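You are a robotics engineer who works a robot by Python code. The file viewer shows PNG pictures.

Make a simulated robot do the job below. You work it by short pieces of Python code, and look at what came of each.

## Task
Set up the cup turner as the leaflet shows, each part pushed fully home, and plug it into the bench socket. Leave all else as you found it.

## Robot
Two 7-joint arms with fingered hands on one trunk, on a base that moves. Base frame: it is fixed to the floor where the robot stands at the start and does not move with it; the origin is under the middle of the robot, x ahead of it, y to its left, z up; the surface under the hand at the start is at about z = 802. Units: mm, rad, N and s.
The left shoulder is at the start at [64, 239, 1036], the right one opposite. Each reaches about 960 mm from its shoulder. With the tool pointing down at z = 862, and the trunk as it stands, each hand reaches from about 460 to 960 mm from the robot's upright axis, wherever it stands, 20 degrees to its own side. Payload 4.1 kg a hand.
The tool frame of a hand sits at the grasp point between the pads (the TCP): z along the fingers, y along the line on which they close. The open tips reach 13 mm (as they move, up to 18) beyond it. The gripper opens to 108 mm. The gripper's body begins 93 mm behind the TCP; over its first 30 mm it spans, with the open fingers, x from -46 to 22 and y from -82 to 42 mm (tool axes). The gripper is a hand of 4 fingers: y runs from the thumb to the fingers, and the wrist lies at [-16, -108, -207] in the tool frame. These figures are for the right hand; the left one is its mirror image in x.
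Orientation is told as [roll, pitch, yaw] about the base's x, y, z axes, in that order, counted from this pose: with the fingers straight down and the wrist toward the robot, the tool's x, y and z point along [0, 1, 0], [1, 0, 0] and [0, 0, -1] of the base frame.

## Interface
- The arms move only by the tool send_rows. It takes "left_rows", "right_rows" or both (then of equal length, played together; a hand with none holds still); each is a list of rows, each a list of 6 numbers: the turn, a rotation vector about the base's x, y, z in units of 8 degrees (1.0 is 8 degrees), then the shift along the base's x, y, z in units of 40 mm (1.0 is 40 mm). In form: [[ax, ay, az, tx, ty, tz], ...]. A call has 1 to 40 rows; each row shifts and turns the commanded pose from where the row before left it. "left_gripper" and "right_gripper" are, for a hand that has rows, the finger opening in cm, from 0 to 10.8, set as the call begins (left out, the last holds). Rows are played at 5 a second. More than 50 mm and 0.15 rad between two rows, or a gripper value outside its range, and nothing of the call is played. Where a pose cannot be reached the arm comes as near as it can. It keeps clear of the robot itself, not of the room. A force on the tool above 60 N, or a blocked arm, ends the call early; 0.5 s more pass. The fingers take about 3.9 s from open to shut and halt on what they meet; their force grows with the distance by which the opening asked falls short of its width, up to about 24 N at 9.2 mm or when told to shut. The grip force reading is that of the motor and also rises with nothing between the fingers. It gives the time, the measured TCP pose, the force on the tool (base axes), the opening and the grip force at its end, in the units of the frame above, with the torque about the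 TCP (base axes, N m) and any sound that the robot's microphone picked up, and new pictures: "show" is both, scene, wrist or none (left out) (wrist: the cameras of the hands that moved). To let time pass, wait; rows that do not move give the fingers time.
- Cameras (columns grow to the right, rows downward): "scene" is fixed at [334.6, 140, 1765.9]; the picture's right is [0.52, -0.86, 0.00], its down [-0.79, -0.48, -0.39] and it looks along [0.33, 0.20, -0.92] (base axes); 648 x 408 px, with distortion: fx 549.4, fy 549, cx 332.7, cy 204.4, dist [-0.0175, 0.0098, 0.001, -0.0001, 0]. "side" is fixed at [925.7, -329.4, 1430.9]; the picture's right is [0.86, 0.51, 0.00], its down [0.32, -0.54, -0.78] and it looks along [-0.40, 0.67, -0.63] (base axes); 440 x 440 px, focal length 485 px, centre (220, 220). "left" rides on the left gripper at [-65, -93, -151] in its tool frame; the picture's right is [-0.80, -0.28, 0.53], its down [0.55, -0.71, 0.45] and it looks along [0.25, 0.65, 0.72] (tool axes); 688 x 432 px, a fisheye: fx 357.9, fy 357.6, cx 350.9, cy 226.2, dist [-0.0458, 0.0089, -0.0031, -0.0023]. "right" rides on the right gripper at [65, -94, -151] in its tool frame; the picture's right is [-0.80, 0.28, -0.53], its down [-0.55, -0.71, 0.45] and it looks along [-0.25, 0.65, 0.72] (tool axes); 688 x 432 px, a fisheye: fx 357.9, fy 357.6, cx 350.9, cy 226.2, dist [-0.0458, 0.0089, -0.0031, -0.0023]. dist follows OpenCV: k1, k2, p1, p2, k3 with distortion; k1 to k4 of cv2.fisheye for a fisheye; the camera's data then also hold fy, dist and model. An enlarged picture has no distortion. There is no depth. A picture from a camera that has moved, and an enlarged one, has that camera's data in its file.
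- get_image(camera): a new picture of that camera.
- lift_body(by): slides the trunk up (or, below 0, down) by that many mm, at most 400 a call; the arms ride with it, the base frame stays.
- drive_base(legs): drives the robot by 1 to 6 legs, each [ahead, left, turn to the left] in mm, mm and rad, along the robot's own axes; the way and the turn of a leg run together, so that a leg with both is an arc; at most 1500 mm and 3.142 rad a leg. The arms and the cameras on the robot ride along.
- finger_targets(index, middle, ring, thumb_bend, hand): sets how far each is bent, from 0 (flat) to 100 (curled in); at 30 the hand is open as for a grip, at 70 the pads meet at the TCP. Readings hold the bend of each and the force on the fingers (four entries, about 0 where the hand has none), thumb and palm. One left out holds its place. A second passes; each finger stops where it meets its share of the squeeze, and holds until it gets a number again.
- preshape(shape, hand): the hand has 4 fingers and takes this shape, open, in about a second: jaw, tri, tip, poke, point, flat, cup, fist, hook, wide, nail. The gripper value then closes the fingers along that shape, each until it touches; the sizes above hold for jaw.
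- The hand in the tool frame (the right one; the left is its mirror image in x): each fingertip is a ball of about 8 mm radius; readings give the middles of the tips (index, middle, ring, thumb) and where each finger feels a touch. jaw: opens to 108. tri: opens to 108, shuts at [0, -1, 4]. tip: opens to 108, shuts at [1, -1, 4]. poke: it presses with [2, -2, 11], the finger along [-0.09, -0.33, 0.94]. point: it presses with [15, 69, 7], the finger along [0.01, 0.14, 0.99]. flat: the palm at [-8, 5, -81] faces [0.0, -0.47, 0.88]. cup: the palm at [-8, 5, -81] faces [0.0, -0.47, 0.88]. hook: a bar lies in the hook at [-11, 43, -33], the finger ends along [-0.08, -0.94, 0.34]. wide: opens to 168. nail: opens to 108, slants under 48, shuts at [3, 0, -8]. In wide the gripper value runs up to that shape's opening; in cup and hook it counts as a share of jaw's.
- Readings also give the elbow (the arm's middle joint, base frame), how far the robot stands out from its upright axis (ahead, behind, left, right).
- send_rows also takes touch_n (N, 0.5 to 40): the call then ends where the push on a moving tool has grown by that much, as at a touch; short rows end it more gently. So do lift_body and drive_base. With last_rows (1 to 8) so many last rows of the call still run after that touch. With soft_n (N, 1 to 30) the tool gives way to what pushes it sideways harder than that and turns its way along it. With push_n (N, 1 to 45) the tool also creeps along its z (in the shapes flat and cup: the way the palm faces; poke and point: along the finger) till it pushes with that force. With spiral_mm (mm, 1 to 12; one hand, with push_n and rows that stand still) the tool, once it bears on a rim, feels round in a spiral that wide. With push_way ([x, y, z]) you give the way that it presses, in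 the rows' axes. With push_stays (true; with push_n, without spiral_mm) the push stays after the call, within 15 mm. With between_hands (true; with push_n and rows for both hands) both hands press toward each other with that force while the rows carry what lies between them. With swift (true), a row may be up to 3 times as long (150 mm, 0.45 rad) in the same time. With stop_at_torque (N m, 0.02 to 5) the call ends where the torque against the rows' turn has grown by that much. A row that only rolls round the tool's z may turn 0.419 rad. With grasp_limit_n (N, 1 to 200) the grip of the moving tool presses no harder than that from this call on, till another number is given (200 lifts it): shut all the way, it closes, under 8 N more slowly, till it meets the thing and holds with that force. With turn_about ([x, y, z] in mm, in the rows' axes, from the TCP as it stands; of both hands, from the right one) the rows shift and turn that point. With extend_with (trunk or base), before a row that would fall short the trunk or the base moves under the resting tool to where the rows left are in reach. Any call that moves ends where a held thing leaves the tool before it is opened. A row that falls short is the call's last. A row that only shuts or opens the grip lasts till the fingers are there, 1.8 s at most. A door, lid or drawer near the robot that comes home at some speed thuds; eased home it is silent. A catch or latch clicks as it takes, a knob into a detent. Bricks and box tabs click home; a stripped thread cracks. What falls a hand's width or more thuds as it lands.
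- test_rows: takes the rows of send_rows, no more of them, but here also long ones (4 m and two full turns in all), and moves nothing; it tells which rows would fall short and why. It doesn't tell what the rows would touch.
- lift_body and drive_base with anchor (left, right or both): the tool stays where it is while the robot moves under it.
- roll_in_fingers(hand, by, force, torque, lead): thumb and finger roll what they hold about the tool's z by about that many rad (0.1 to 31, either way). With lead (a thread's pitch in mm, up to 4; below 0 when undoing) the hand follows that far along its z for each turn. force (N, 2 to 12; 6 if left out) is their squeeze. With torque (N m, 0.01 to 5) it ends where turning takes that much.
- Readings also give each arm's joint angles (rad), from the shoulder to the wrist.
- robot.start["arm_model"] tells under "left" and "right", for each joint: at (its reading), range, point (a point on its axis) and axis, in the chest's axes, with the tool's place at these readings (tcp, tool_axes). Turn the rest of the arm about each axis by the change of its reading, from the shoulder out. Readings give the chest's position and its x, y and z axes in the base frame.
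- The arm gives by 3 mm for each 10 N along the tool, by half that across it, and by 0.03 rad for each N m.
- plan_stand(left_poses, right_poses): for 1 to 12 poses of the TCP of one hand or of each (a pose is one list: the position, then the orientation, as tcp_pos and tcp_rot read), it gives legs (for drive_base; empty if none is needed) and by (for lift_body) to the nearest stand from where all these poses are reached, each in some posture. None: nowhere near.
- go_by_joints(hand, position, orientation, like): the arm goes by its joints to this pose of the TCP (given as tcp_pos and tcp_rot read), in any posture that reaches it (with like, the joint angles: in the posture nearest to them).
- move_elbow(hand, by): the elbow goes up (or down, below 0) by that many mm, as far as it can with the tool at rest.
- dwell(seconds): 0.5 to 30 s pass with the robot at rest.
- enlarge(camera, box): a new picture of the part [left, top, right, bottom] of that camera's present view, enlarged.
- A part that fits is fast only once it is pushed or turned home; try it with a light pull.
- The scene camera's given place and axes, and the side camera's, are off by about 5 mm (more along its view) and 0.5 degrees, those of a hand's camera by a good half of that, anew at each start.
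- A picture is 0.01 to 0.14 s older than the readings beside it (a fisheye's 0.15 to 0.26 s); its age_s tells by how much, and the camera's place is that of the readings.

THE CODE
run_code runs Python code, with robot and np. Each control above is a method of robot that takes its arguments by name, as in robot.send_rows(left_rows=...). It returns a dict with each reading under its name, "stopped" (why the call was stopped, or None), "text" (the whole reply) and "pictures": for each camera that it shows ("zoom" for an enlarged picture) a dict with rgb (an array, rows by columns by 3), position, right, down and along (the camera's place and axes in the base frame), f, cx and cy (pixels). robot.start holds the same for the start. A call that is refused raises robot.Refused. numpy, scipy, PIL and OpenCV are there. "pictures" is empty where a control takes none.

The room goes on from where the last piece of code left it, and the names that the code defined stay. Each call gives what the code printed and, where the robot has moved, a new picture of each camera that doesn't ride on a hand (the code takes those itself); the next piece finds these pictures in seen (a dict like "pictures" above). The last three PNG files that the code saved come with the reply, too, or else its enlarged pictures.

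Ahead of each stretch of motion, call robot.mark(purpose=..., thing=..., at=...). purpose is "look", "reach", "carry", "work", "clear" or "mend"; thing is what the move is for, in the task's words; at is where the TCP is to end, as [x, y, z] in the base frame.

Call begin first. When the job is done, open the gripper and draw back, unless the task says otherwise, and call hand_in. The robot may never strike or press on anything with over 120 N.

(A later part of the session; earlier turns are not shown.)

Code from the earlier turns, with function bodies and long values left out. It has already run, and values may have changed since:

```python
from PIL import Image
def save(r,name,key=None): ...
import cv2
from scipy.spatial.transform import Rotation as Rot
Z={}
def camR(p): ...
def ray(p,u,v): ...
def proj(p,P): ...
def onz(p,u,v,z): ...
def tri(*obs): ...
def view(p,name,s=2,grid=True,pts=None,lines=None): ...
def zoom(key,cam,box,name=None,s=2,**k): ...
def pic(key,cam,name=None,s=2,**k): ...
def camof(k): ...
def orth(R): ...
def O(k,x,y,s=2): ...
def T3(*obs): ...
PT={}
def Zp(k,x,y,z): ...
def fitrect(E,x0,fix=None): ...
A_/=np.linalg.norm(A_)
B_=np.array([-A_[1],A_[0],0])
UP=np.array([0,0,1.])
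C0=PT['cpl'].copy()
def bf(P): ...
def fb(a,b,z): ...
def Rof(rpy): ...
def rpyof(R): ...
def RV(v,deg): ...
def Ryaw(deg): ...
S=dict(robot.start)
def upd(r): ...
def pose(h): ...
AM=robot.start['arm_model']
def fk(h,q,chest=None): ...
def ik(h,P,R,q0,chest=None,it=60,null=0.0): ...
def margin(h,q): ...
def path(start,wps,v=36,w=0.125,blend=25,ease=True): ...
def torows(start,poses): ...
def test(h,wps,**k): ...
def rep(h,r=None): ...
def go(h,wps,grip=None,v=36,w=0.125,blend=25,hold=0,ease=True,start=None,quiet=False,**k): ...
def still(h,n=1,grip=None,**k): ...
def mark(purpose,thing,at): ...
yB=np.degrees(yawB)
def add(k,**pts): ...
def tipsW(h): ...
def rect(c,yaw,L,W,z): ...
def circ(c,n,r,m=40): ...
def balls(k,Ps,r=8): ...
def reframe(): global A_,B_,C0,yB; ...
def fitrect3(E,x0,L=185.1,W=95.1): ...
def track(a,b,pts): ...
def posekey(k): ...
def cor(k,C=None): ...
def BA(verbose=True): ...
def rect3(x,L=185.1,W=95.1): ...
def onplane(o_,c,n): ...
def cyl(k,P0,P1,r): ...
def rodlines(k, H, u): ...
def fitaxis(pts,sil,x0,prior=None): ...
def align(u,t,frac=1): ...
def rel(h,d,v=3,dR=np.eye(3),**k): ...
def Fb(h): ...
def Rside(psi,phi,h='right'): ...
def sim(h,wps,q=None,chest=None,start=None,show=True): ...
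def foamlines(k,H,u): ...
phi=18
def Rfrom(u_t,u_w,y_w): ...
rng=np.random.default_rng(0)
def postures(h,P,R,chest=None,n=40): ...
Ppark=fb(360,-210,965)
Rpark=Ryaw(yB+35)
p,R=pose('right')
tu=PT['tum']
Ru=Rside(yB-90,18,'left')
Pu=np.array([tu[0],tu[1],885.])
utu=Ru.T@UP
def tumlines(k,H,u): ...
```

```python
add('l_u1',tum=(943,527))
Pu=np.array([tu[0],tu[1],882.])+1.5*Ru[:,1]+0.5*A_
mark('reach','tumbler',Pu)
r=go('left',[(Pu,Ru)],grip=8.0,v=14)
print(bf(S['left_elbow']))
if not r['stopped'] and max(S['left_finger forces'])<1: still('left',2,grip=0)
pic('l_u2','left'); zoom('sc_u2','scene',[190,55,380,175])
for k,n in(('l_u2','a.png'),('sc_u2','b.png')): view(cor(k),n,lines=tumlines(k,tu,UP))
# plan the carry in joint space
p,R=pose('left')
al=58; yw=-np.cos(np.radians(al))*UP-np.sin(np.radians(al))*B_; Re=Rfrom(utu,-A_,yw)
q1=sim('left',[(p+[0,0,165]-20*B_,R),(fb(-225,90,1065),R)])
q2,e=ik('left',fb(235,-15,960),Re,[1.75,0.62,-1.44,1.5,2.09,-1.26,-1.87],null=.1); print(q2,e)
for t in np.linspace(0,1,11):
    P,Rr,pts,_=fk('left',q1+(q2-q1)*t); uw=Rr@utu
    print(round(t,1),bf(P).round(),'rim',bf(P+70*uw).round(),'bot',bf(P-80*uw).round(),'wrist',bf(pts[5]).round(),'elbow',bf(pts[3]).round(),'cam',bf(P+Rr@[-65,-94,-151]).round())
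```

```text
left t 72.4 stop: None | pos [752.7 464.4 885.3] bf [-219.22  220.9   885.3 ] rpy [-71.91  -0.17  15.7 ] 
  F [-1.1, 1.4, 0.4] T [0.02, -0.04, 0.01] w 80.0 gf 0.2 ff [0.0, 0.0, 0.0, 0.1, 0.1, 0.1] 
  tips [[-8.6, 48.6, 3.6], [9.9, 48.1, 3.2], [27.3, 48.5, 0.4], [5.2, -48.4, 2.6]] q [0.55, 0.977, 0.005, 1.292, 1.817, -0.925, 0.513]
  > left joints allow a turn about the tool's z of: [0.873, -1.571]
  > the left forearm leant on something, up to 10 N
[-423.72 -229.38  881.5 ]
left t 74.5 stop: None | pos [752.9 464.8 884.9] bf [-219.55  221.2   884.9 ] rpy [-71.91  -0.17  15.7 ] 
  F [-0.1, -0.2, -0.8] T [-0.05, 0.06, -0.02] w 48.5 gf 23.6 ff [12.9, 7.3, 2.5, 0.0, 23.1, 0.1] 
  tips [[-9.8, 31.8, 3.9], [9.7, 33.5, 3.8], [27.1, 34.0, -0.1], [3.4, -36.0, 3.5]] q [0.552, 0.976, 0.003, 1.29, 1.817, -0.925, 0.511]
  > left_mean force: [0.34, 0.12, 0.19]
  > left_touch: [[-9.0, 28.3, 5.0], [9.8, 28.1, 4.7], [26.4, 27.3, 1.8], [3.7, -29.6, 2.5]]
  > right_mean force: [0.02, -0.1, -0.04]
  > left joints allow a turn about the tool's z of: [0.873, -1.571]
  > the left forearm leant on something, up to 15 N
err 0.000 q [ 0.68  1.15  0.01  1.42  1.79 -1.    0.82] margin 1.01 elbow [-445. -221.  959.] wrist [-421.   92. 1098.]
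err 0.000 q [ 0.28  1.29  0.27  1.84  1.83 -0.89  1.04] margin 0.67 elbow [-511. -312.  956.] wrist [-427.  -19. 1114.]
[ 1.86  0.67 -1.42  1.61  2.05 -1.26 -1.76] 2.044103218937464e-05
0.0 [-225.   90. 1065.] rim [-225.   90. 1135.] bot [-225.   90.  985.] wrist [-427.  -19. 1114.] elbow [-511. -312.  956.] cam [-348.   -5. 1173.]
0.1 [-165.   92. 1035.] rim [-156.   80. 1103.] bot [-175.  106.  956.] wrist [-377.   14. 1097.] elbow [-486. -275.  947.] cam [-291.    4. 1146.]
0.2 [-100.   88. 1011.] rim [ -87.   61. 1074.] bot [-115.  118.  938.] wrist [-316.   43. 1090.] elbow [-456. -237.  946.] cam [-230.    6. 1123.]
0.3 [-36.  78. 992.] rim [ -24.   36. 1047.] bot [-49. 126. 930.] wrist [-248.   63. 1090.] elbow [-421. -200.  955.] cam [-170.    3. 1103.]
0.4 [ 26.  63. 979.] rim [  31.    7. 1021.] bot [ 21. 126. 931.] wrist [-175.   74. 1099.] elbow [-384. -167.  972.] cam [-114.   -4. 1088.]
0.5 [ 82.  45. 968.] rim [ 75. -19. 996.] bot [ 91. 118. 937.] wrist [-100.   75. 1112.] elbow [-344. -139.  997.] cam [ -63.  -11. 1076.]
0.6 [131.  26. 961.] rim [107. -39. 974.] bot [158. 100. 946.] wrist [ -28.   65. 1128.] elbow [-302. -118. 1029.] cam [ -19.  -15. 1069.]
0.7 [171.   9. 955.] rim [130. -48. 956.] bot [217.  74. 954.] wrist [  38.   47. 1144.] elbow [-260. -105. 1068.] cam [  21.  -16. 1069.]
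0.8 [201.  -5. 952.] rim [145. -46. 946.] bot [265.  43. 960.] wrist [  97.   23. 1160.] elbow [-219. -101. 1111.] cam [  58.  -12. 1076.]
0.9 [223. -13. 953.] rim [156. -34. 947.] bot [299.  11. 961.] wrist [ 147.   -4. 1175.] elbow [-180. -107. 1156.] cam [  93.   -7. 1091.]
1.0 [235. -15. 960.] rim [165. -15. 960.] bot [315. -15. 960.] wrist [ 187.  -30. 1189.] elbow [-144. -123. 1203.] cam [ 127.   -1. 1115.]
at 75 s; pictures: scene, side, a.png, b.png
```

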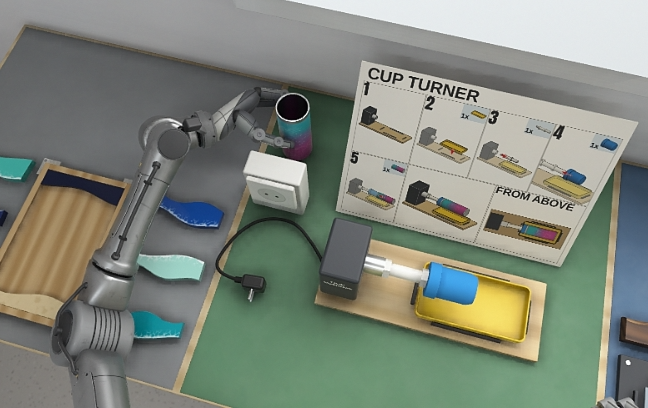

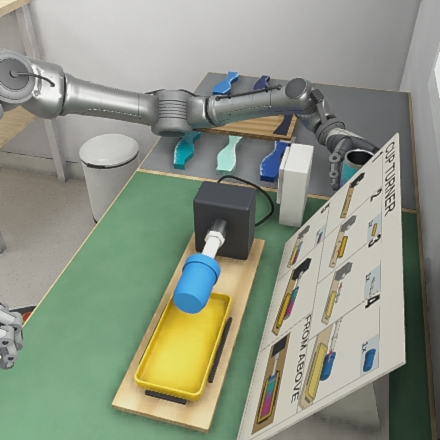

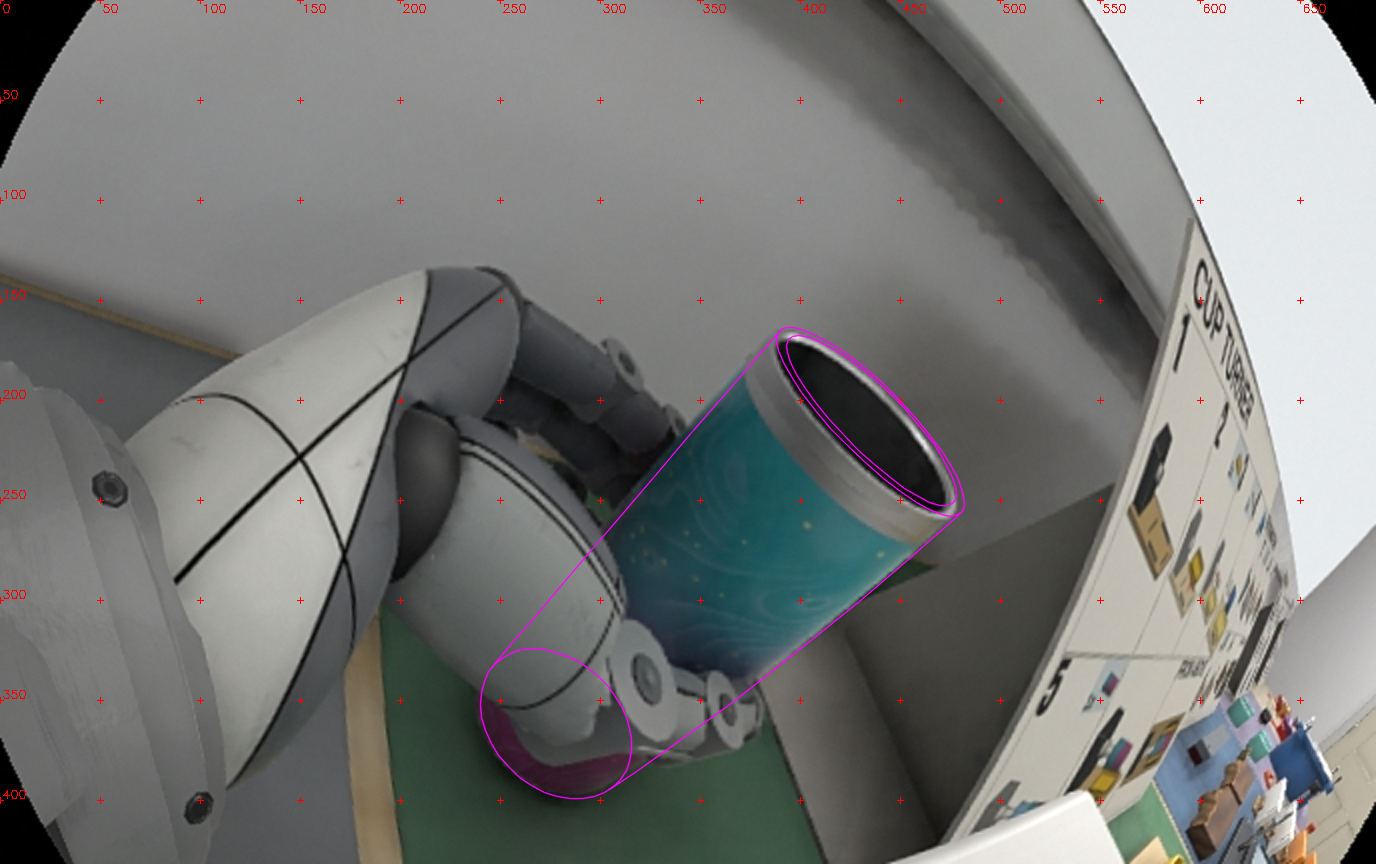

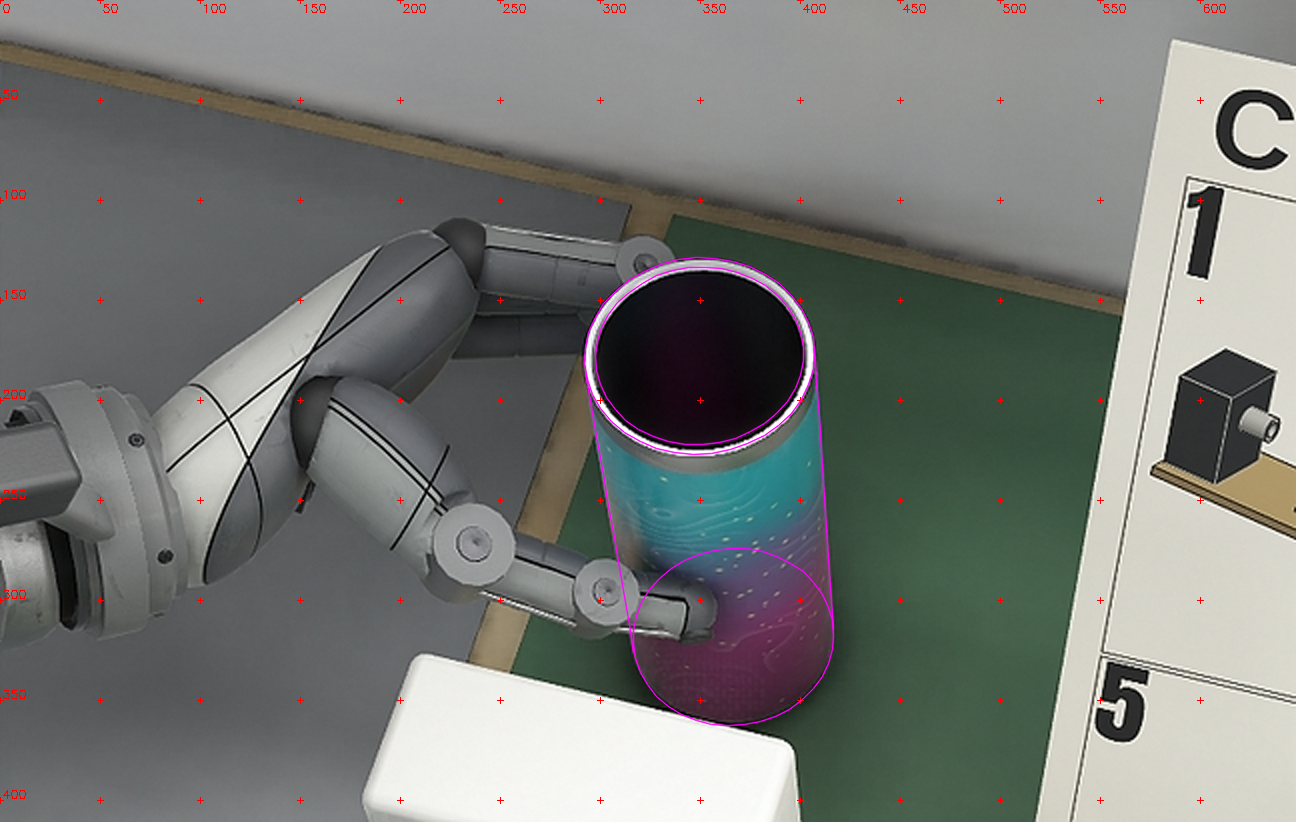

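```python
p,R=pose('left')
mark('carry','tumbler',p+[0,0,170])
r=upd(robot.lift_body(by=170)); rep('left',r); print(bf(S['left_elbow']),S['chest position'])
pic('l_u3','left','a.png')
a=cv2.resize(Z['side0']['rgb'][110:190,160:300],None,fx=6,fy=6); b=cv2.resize(pic('sd_u3','side')['rgb'][110:190,160:300],None,fx=6,fy=6)
Image.fromarray(np.r_[a,b]).save('b.png')
```

```text
left t 77.2 stop: None | pos [ 754.3  464.4 1052.6] bf [-218.79  222.44 1052.6 ] rpy [-71.91  -0.06  15.64] 
  F [-0.1, -1.0, -1.3] T [0.0, 0.0, -0.02] w 47.8 gf 24.0 ff [13.0, 7.4, 2.9, 0.0, 23.4, 0.0] 
  tips [[-9.8, 31.8, 3.9], [9.0, 34.2, 3.9], [27.1, 34.0, -0.1], [3.4, -36.0, 3.5]] q [0.55, 0.984, -0.005, 1.292, 1.831, -0.918, 0.511]
  > left_touch: [[-9.1, 27.6, 4.1], [10.6, 28.4, 4.2], [27.4, 28.5, 2.0], [2.6, -29.6, 2.7]]
  > the left forearm leant on something, up to 15 N
[-422.73 -229.56 1054.2 ] [6.4, 2.1, 1205.5]
at 77 s; pictures: scene, side, a.png, b.png
```

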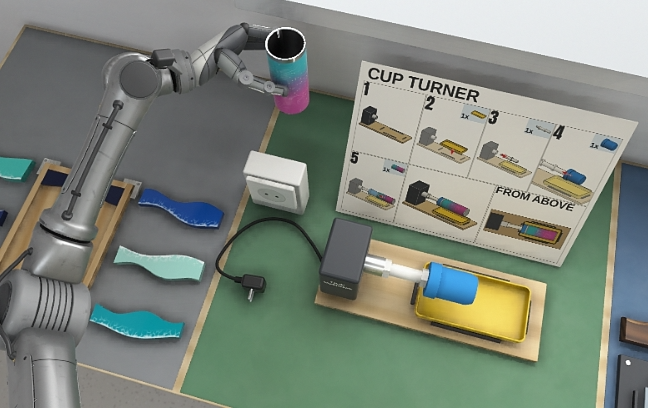

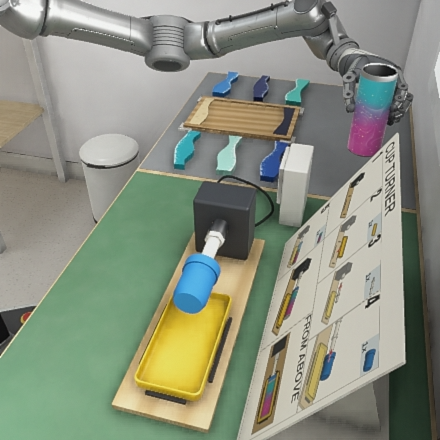

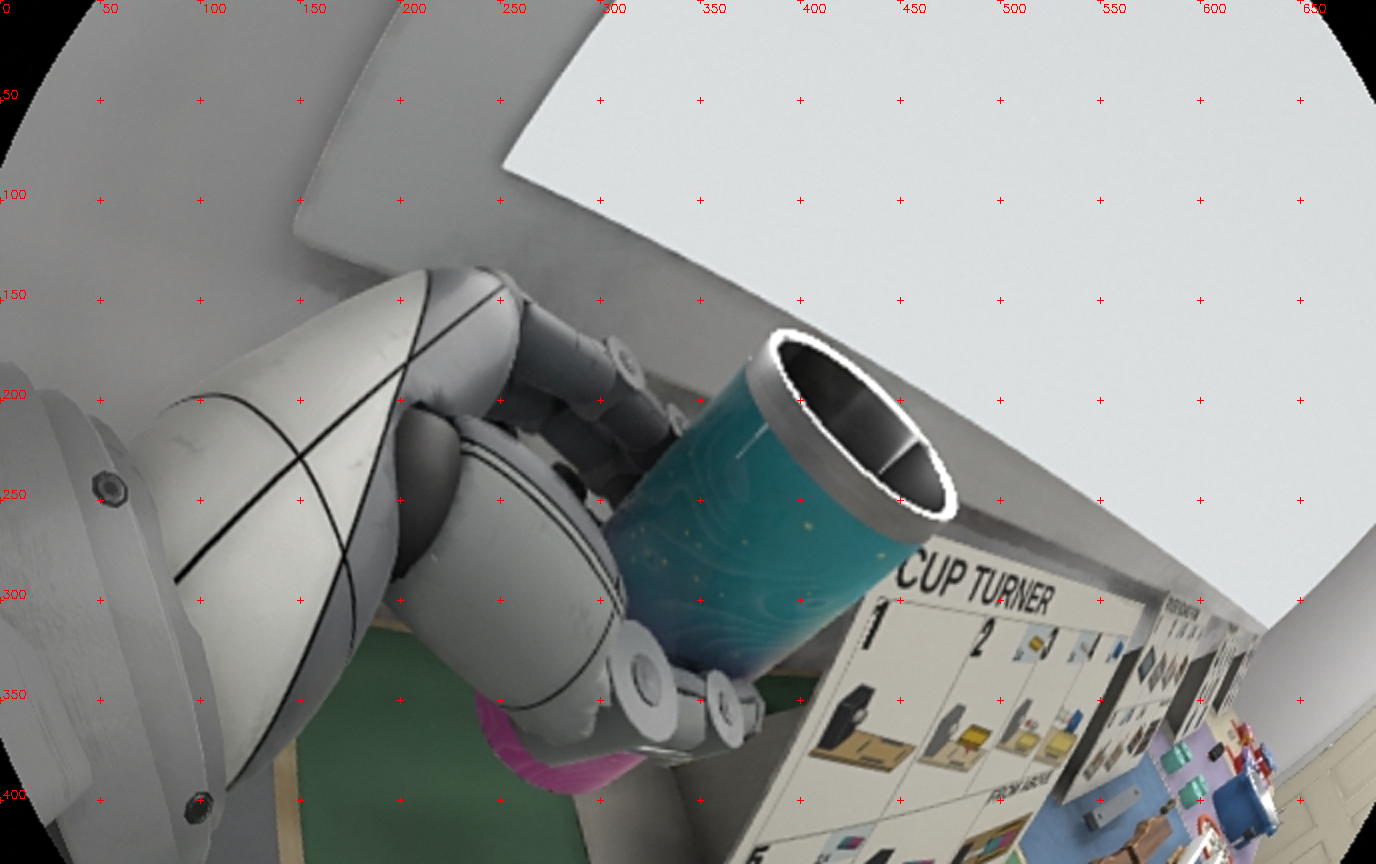

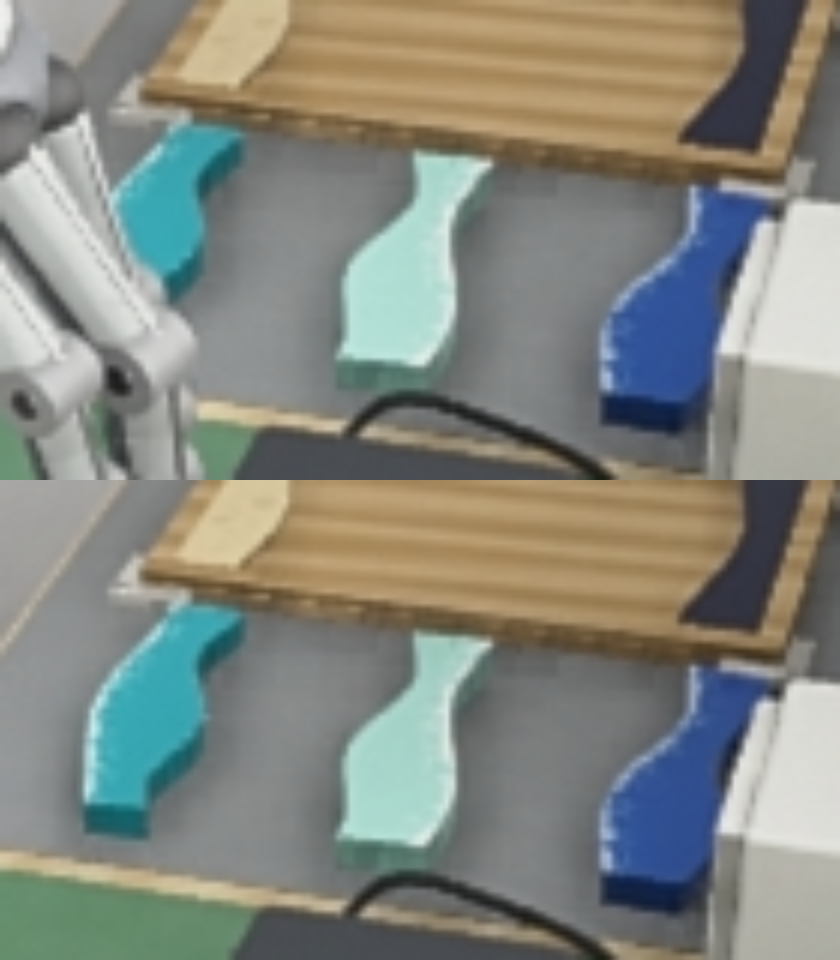

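```python
p,R=pose('left')
zoom('sd_u3z','side',[325,50,435,160]); zoom('sc_u3','scene',[215,20,365,120])
Hu=p+(tu[2]-884.9)*UP-1.2*B_-0.5*A_
for k,n in(('sd_u3z','a.png'),('sc_u3','b.png')): view(cor(k),n,lines=tumlines(k,Hu,UP))
Htu=R.T@(Hu-p); utu=R.T@UP
al=58; yw=-np.cos(np.radians(al))*UP-np.sin(np.radians(al))*B_; Re=Rfrom(Ru.T@UP,-A_,yw); Re=align(Re@utu,-A_)@Re
Pe=fb(161,0,C0[2])-Re@Htu; print(bf(Pe))
q1=sim('left',[(fb(-212,120,1058),R)])
q2,e=ik('left',Pe+[0,0,50]+15*A_,Re,[1.5,0.62,-1.2,1.5,2.09,-1.26,-1.87],null=.1); print(q2,e)
Rq=lambda t:fk('left',q1+(q2-q1)*t)[1]
wpsU=[(fb(-205,120,1058),Rq(.05)),(fb(-120,50,1058),Rq(.25)),(fb(0,15,1045),Rq(.5)),(fb(130,0,1010),Rq(.75)),(Pe+[0,0,50]+15*A_,Re),(Pe+10*A_,Re),(Pe,Re)]
sim('left',wpsU+[(Pe-76*A_,Re)]); test('left',wpsU+[(Pe-76*A_,Re)])
print(len(path(pose('left'),wpsU,v=28,w=.125,blend=15)))
```

```text
[227.92  -0.75 888.75]
err 0.000 q [ 0.2   1.08  0.1   1.75  1.79 -0.75  0.74] margin 0.77 elbow [-485. -318. 1041.] wrist [-414.   12. 1107.]
[ 1.53  0.55 -1.46  1.62  1.7  -1.13 -1.72] 2.1508981467812727e-05
err 0.000 q [ 0.26  1.06  0.1   1.69  1.84 -0.86  0.57] margin 0.82 elbow [-475. -302. 1040.] wrist [-413.   27. 1114.]
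err 0.000 q [ 0.35  1.02  0.05  1.86  1.84 -1.05  0.17] margin 0.66 elbow [-456. -278. 1036.] wrist [-333.   22. 1150.]
err 0.000 q [ 0.66  0.88 -0.2   1.89  1.77 -1.29 -0.4 ] margin 0.62 elbow [-377. -196. 1046.] wrist [-179.   45. 1193.]
err 0.000 q [ 0.97  0.67 -0.57  1.82  1.61 -1.46 -1.04] margin 0.55 elbow [-259. -128. 1077.] wrist [  14.   33. 1211.]
err 0.000 q [ 1.22  0.44 -1.01  1.61  1.39 -1.52 -1.73] margin 0.49 elbow [-133. -108. 1117.] wrist [ 194.  -16. 1167.]
err 0.000 q [ 1.16  0.43 -1.07  1.59  1.34 -1.45 -1.76] margin 0.56 elbow [-139. -115. 1093.] wrist [ 189.  -16. 1117.]
err 0.000 q [ 1.16  0.46 -1.07  1.62  1.35 -1.44 -1.76] margin 0.56 elbow [-150. -113. 1094.] wrist [ 179.  -16. 1117.]
err 0.000 q [ 1.09  0.64 -1.06  1.8   1.38 -1.44 -1.77] margin 0.57 elbow [-225. -115. 1097.] wrist [ 103.  -16. 1117.]
every row is in reach
left fingertips at the last pose, as now bent (base frame): [[614.0, 48.0, 867.0], [614.0, 30.0, 871.0], [614.0, 14.0, 879.0], [670.0, 52.0, 907.0]]
35
at 77 s; pictures: scene, side, a.png, b.png
```

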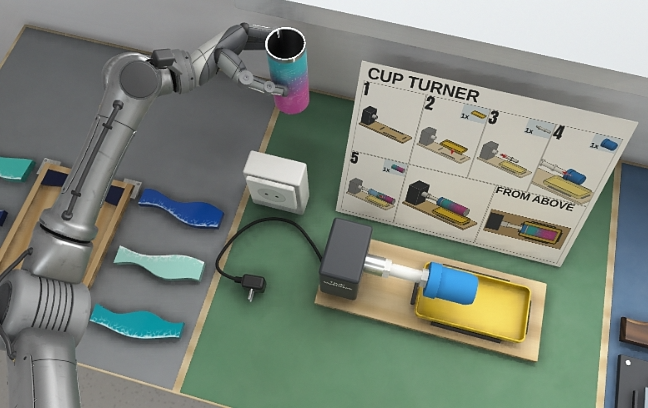

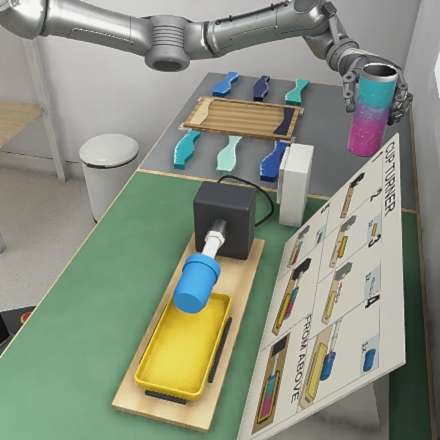

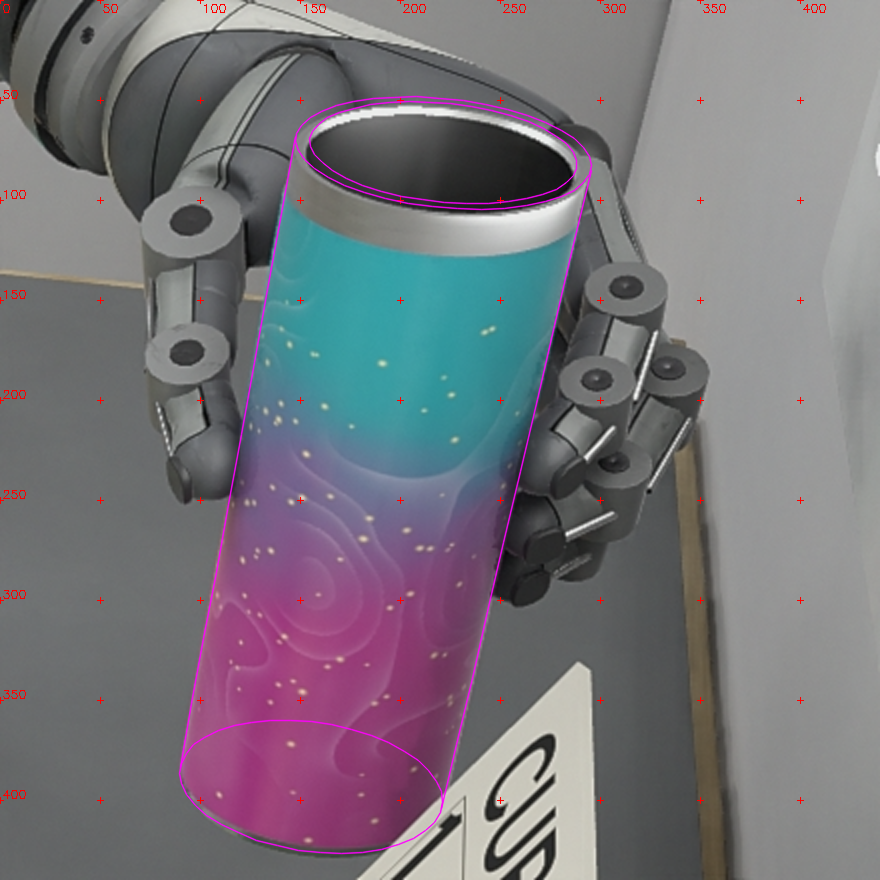

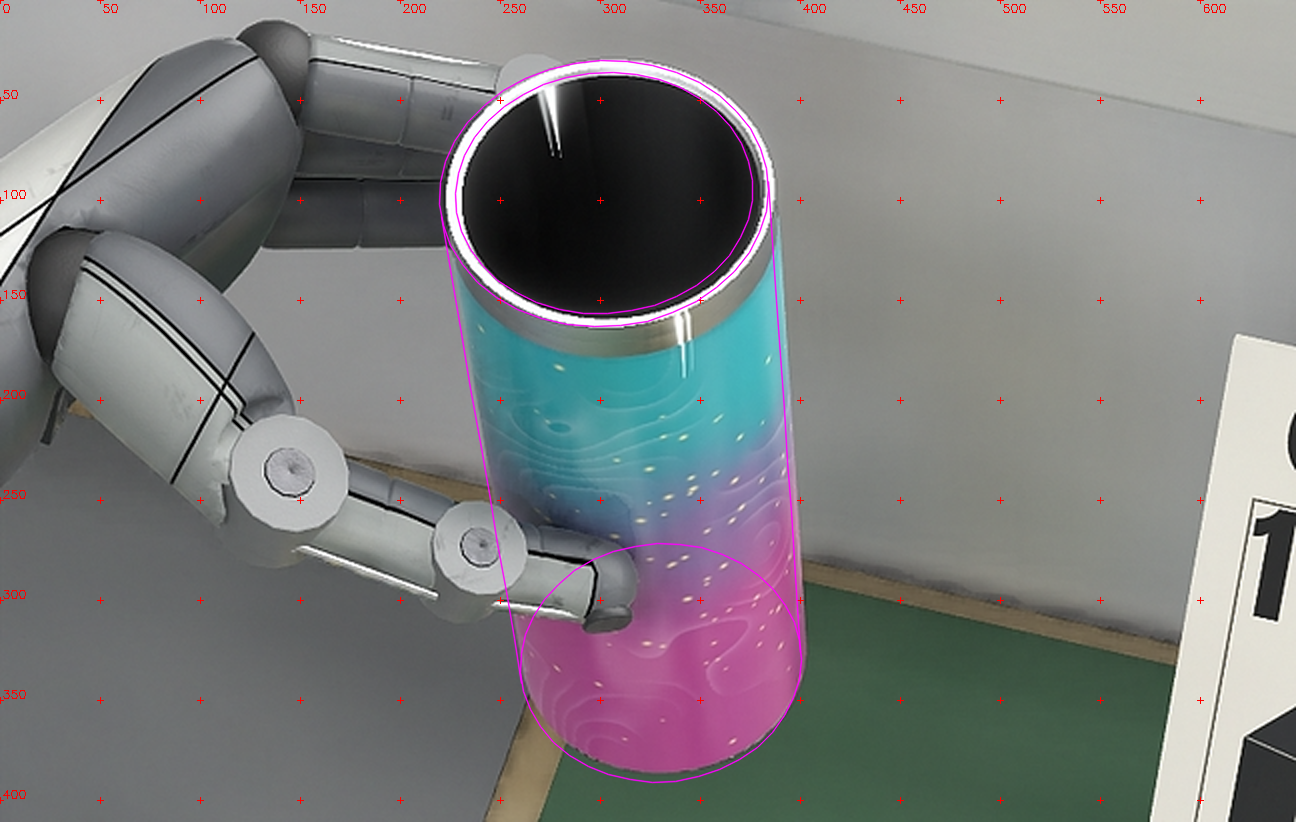

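```python
mark('carry','tumbler',Pe)
go('left',wpsU,v=28,w=.125,blend=15)
p,R=pose('left'); Hh,uh=p+R@Htu,R@utu; print(bf(Hh),bf(Hh-149*uh),bf(S['left_elbow']))
def zoomat(key,cam,P,half):
    k0=key+'_full'; pic(k0,cam); c=proj(cor(k0),P)[0]; H,W=Z[k0]['rgb'].shape[:2]
    hx=half*(1.58 if cam=='scene' else 1)
    return zoom(key,cam,[max(0,c[0]-hx),max(0,c[1]-half),min(W,c[0]+hx),min(H,c[1]+half)])
zoomat('l_u4','left',Hh,130); zoomat('sd_u4','side',Hh+55*A_,75); zoomat('r_u4','right',Hh+40*A_,85); zoomat('sc_u4','scene',Hh+50*A_,55)
for k,n in(('l_u4','a.png'),('sd_u4','b.png'),('r_u4','c.png')): view(cor(k),n,lines=tumlines(k,fb(bf(Hh)[0],0,C0[2]),-A_)+foamlines(k,fb(72.5,0,C0[2]),-A_))
```

```text
left t 85.4 stop: None | pos [658.  -26.1 888.4] bf [227.71  -2.3  888.4 ] rpy [  17.99   32.03 -164.44] 
  F [-1.0, -0.2, -0.7] T [0.0, 0.03, 0.02] w 47.5 gf 23.5 ff [12.6, 7.3, 3.8, 0.0, 23.3, 0.0] 
  tips [[-9.8, 31.8, 3.9], [8.8, 33.4, 3.5], [26.6, 31.7, 0.1], [3.4, -36.0, 3.5]] q [1.103, 0.424, -0.988, 1.628, 1.283, -1.525, -1.768]
  > left_touch: [[-9.0, 28.2, 3.9], [10.5, 28.1, 4.0], [25.7, 26.9, 1.0], [2.6, -31.6, 3.0]]
  > left joints allow a turn about the tool's z of: [2.967, -2.269]
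[160.79  -1.61 889.53] [309.79  -1.47 889.38] [-150.13 -122.35 1072.9 ]
at 85 s; pictures: scene, side, a.png, b.png, c.png
```

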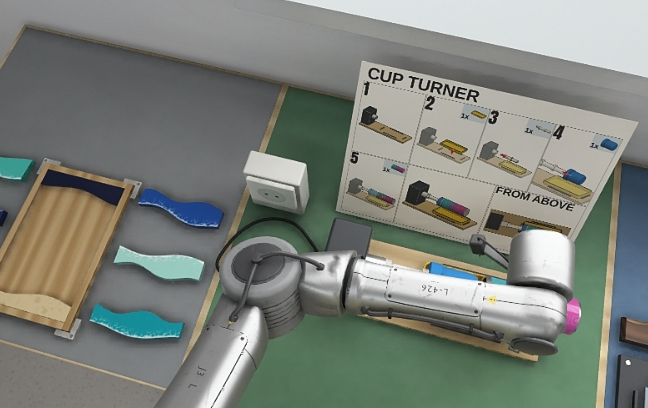

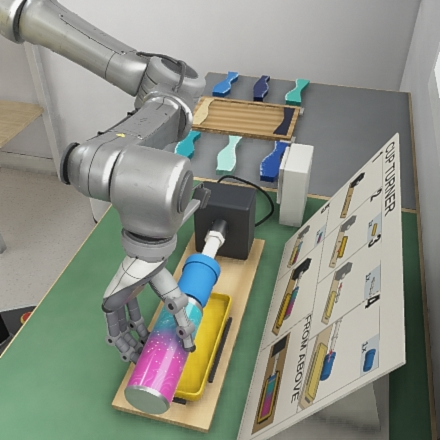

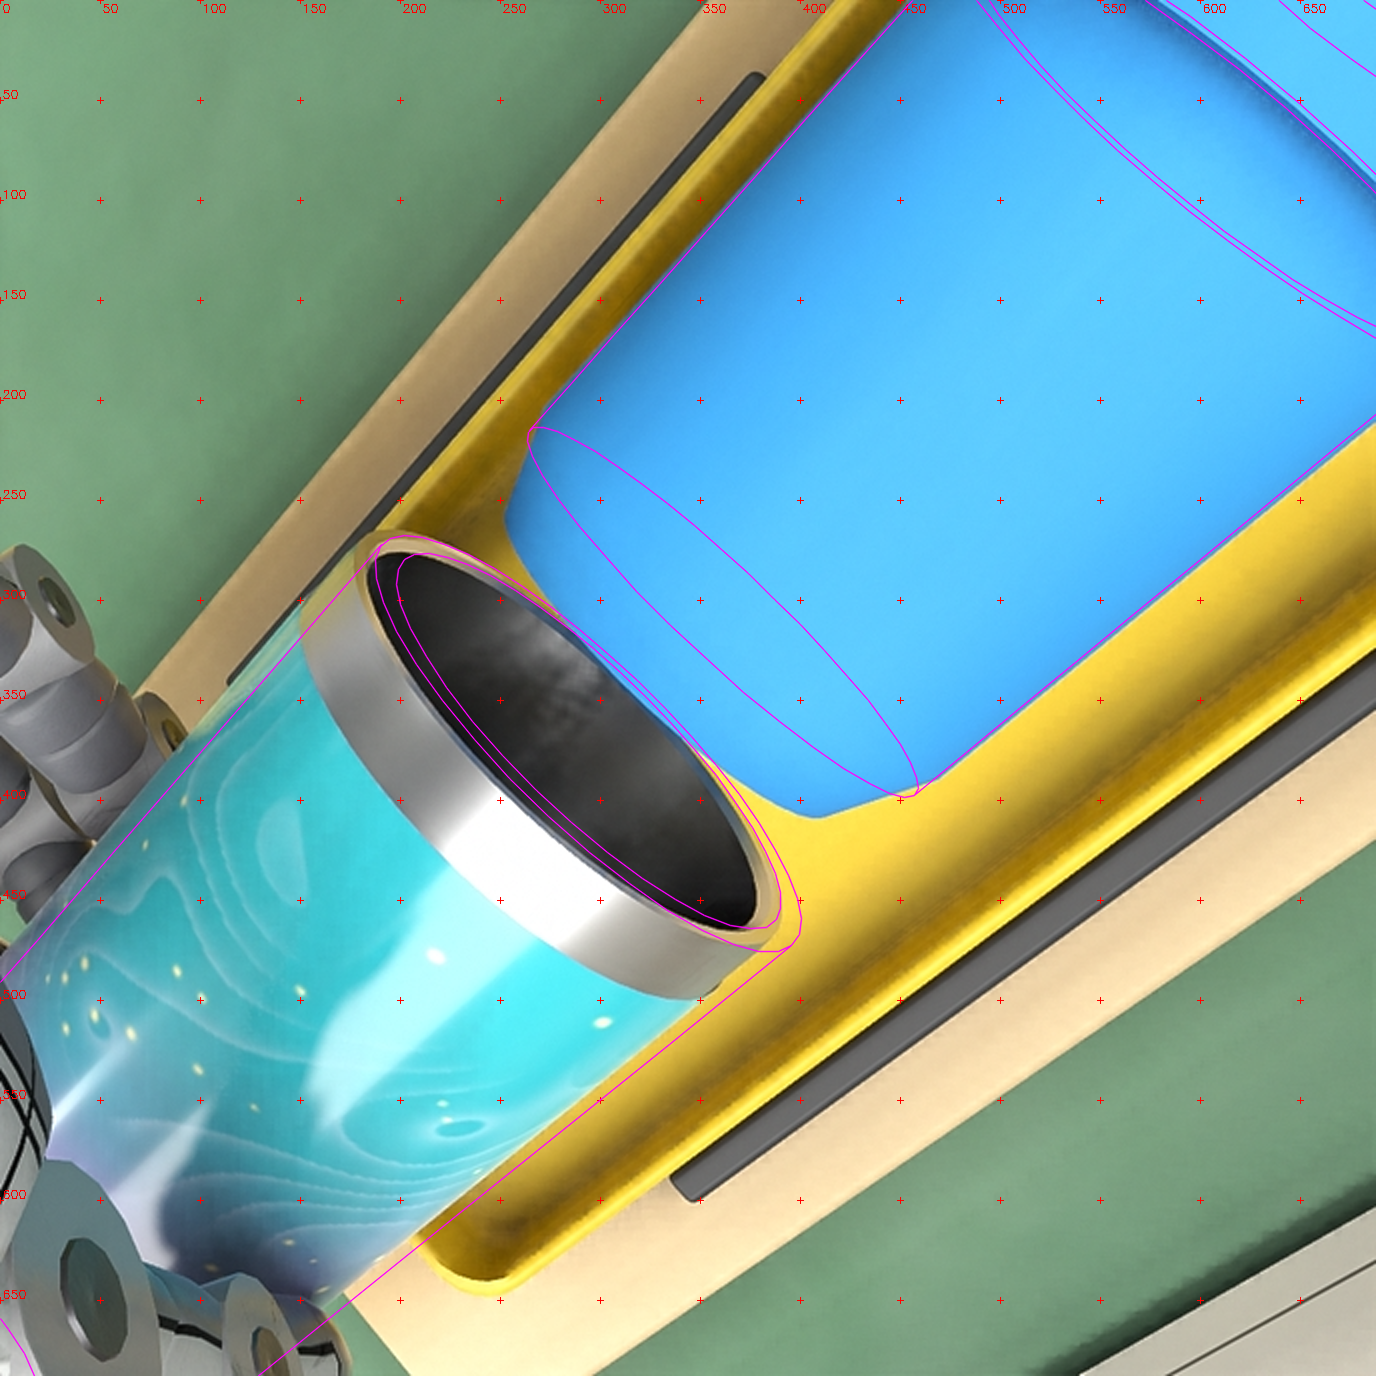

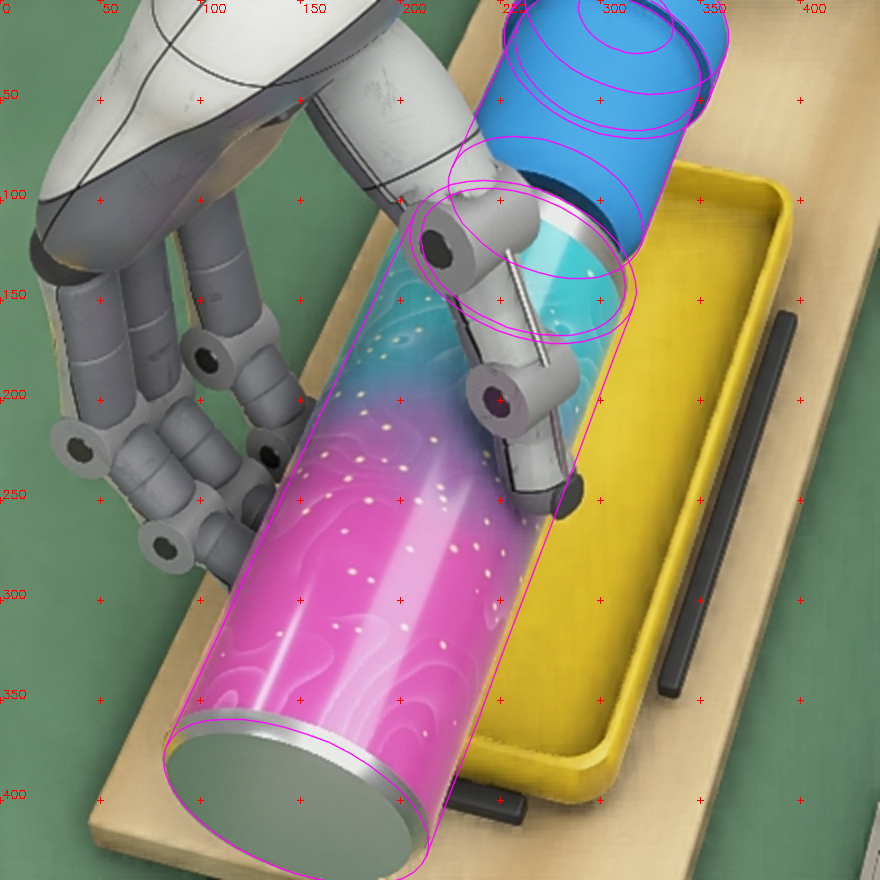

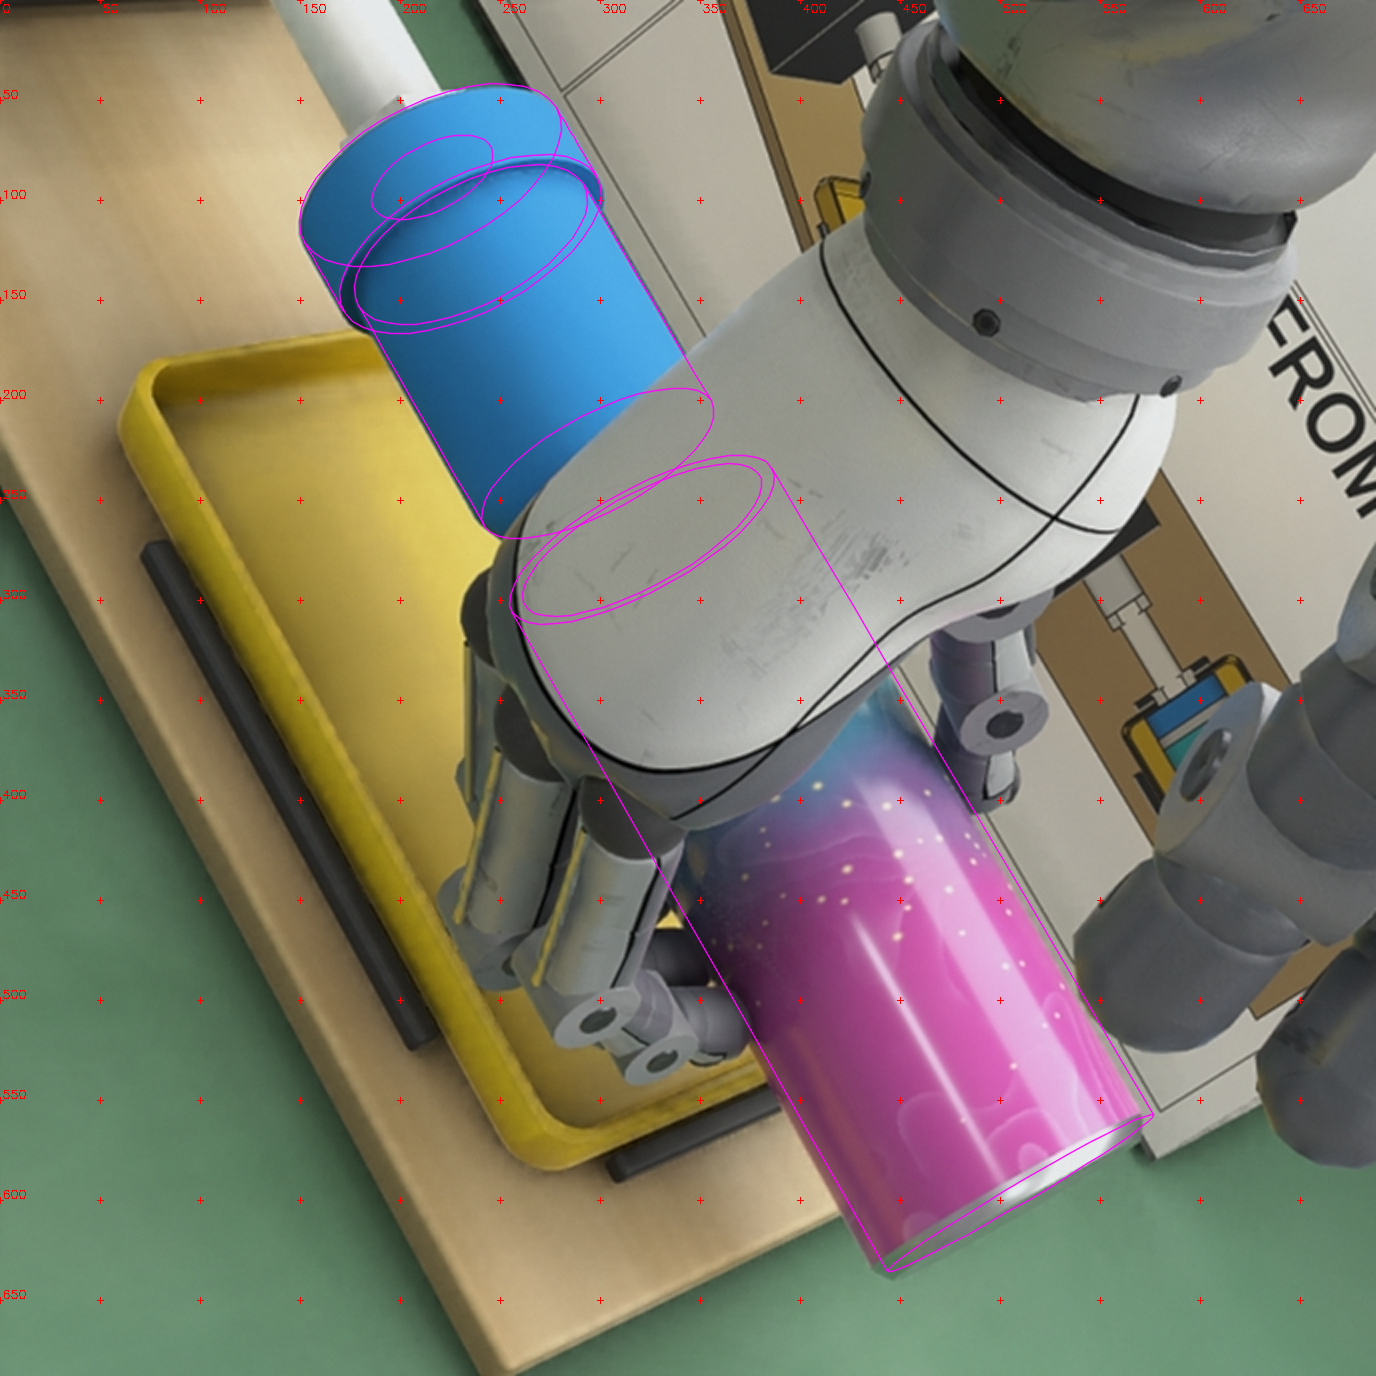

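```python
Hf_,uf_=fitaxis([('l_u4',561,741,0),('sd_u4',290,808,-150),('r_u4',1012,1200,-150)],
 [('l_u4',355,548,29),('l_u4',200,718,29),('l_u4',60,875,29),('l_u4',765,945,29),('l_u4',500,1160,29),('l_u4',345,1285,29),
  ('sd_u4',395,237,29),('sd_u4',305,440,29),('sd_u4',180,718,29),('sd_u4',622,315,29),('sd_u4',475,710,29),('sd_u4',425,842,29),
  ('r_u4',775,1085,29),('r_u4',868,1258,29),('r_u4',1138,1115,29),('r_u4',975,830,29)],[161,0,890,0,0])
print(bf(Hf_),bf(Hf_-150*uf_))
Hf0,uf0=fitaxis([('l_u4',661,668,-77)],[('l_u4',545,407,25.7),('l_u4',905,10,25.7),('l_u4',940,780,25.7),('l_u4',1370,425,25.7),('sd_u4',480,115,25.7),('sd_u4',690,135,25.7),('sd_u4',645,245,25.7),('r_u4',372,340,25.7),('r_u4',480,525,25.7),('r_u4',605,210,25.7),('r_u4',685,352,25.7)],[72,0,890,0,0])
print(bf(Hf0-77*uf0))
for k,n in(('sc_u4','a.png'),('sd_u4','b.png')): view(cor(k),n,lines=tumlines(k,Hf_,uf_))
```

```text
axis [161.01  -1.29 893.8 ] deg toward b,z [0.02 2.34] res [-0.9   1.48 -0.46  0.03 -0.83 -0.36  0.13 -0.81 -0.14 -0.44  0.59  1.41 -0.4  -0.34 -0.37 -0.53 -0.74 -0.66  0.74  0.13 -0.22 -0.05 -0.04  0.02 -0.9 ]
[161.01  -1.29 893.8 ] [310.89  -1.34 887.68]
axis [ 74.45   0.84 889.1 ] deg toward b,z [0.38 0.06] res [-0.03 -0.01  0.    0.81  0.61 -0.01 -0.37 -0.43  0.98  0.42  1.06  0.38  0.97  0.54]
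[151.45   0.33 889.02]
at 85 s; pictures: a.png, b.png
```

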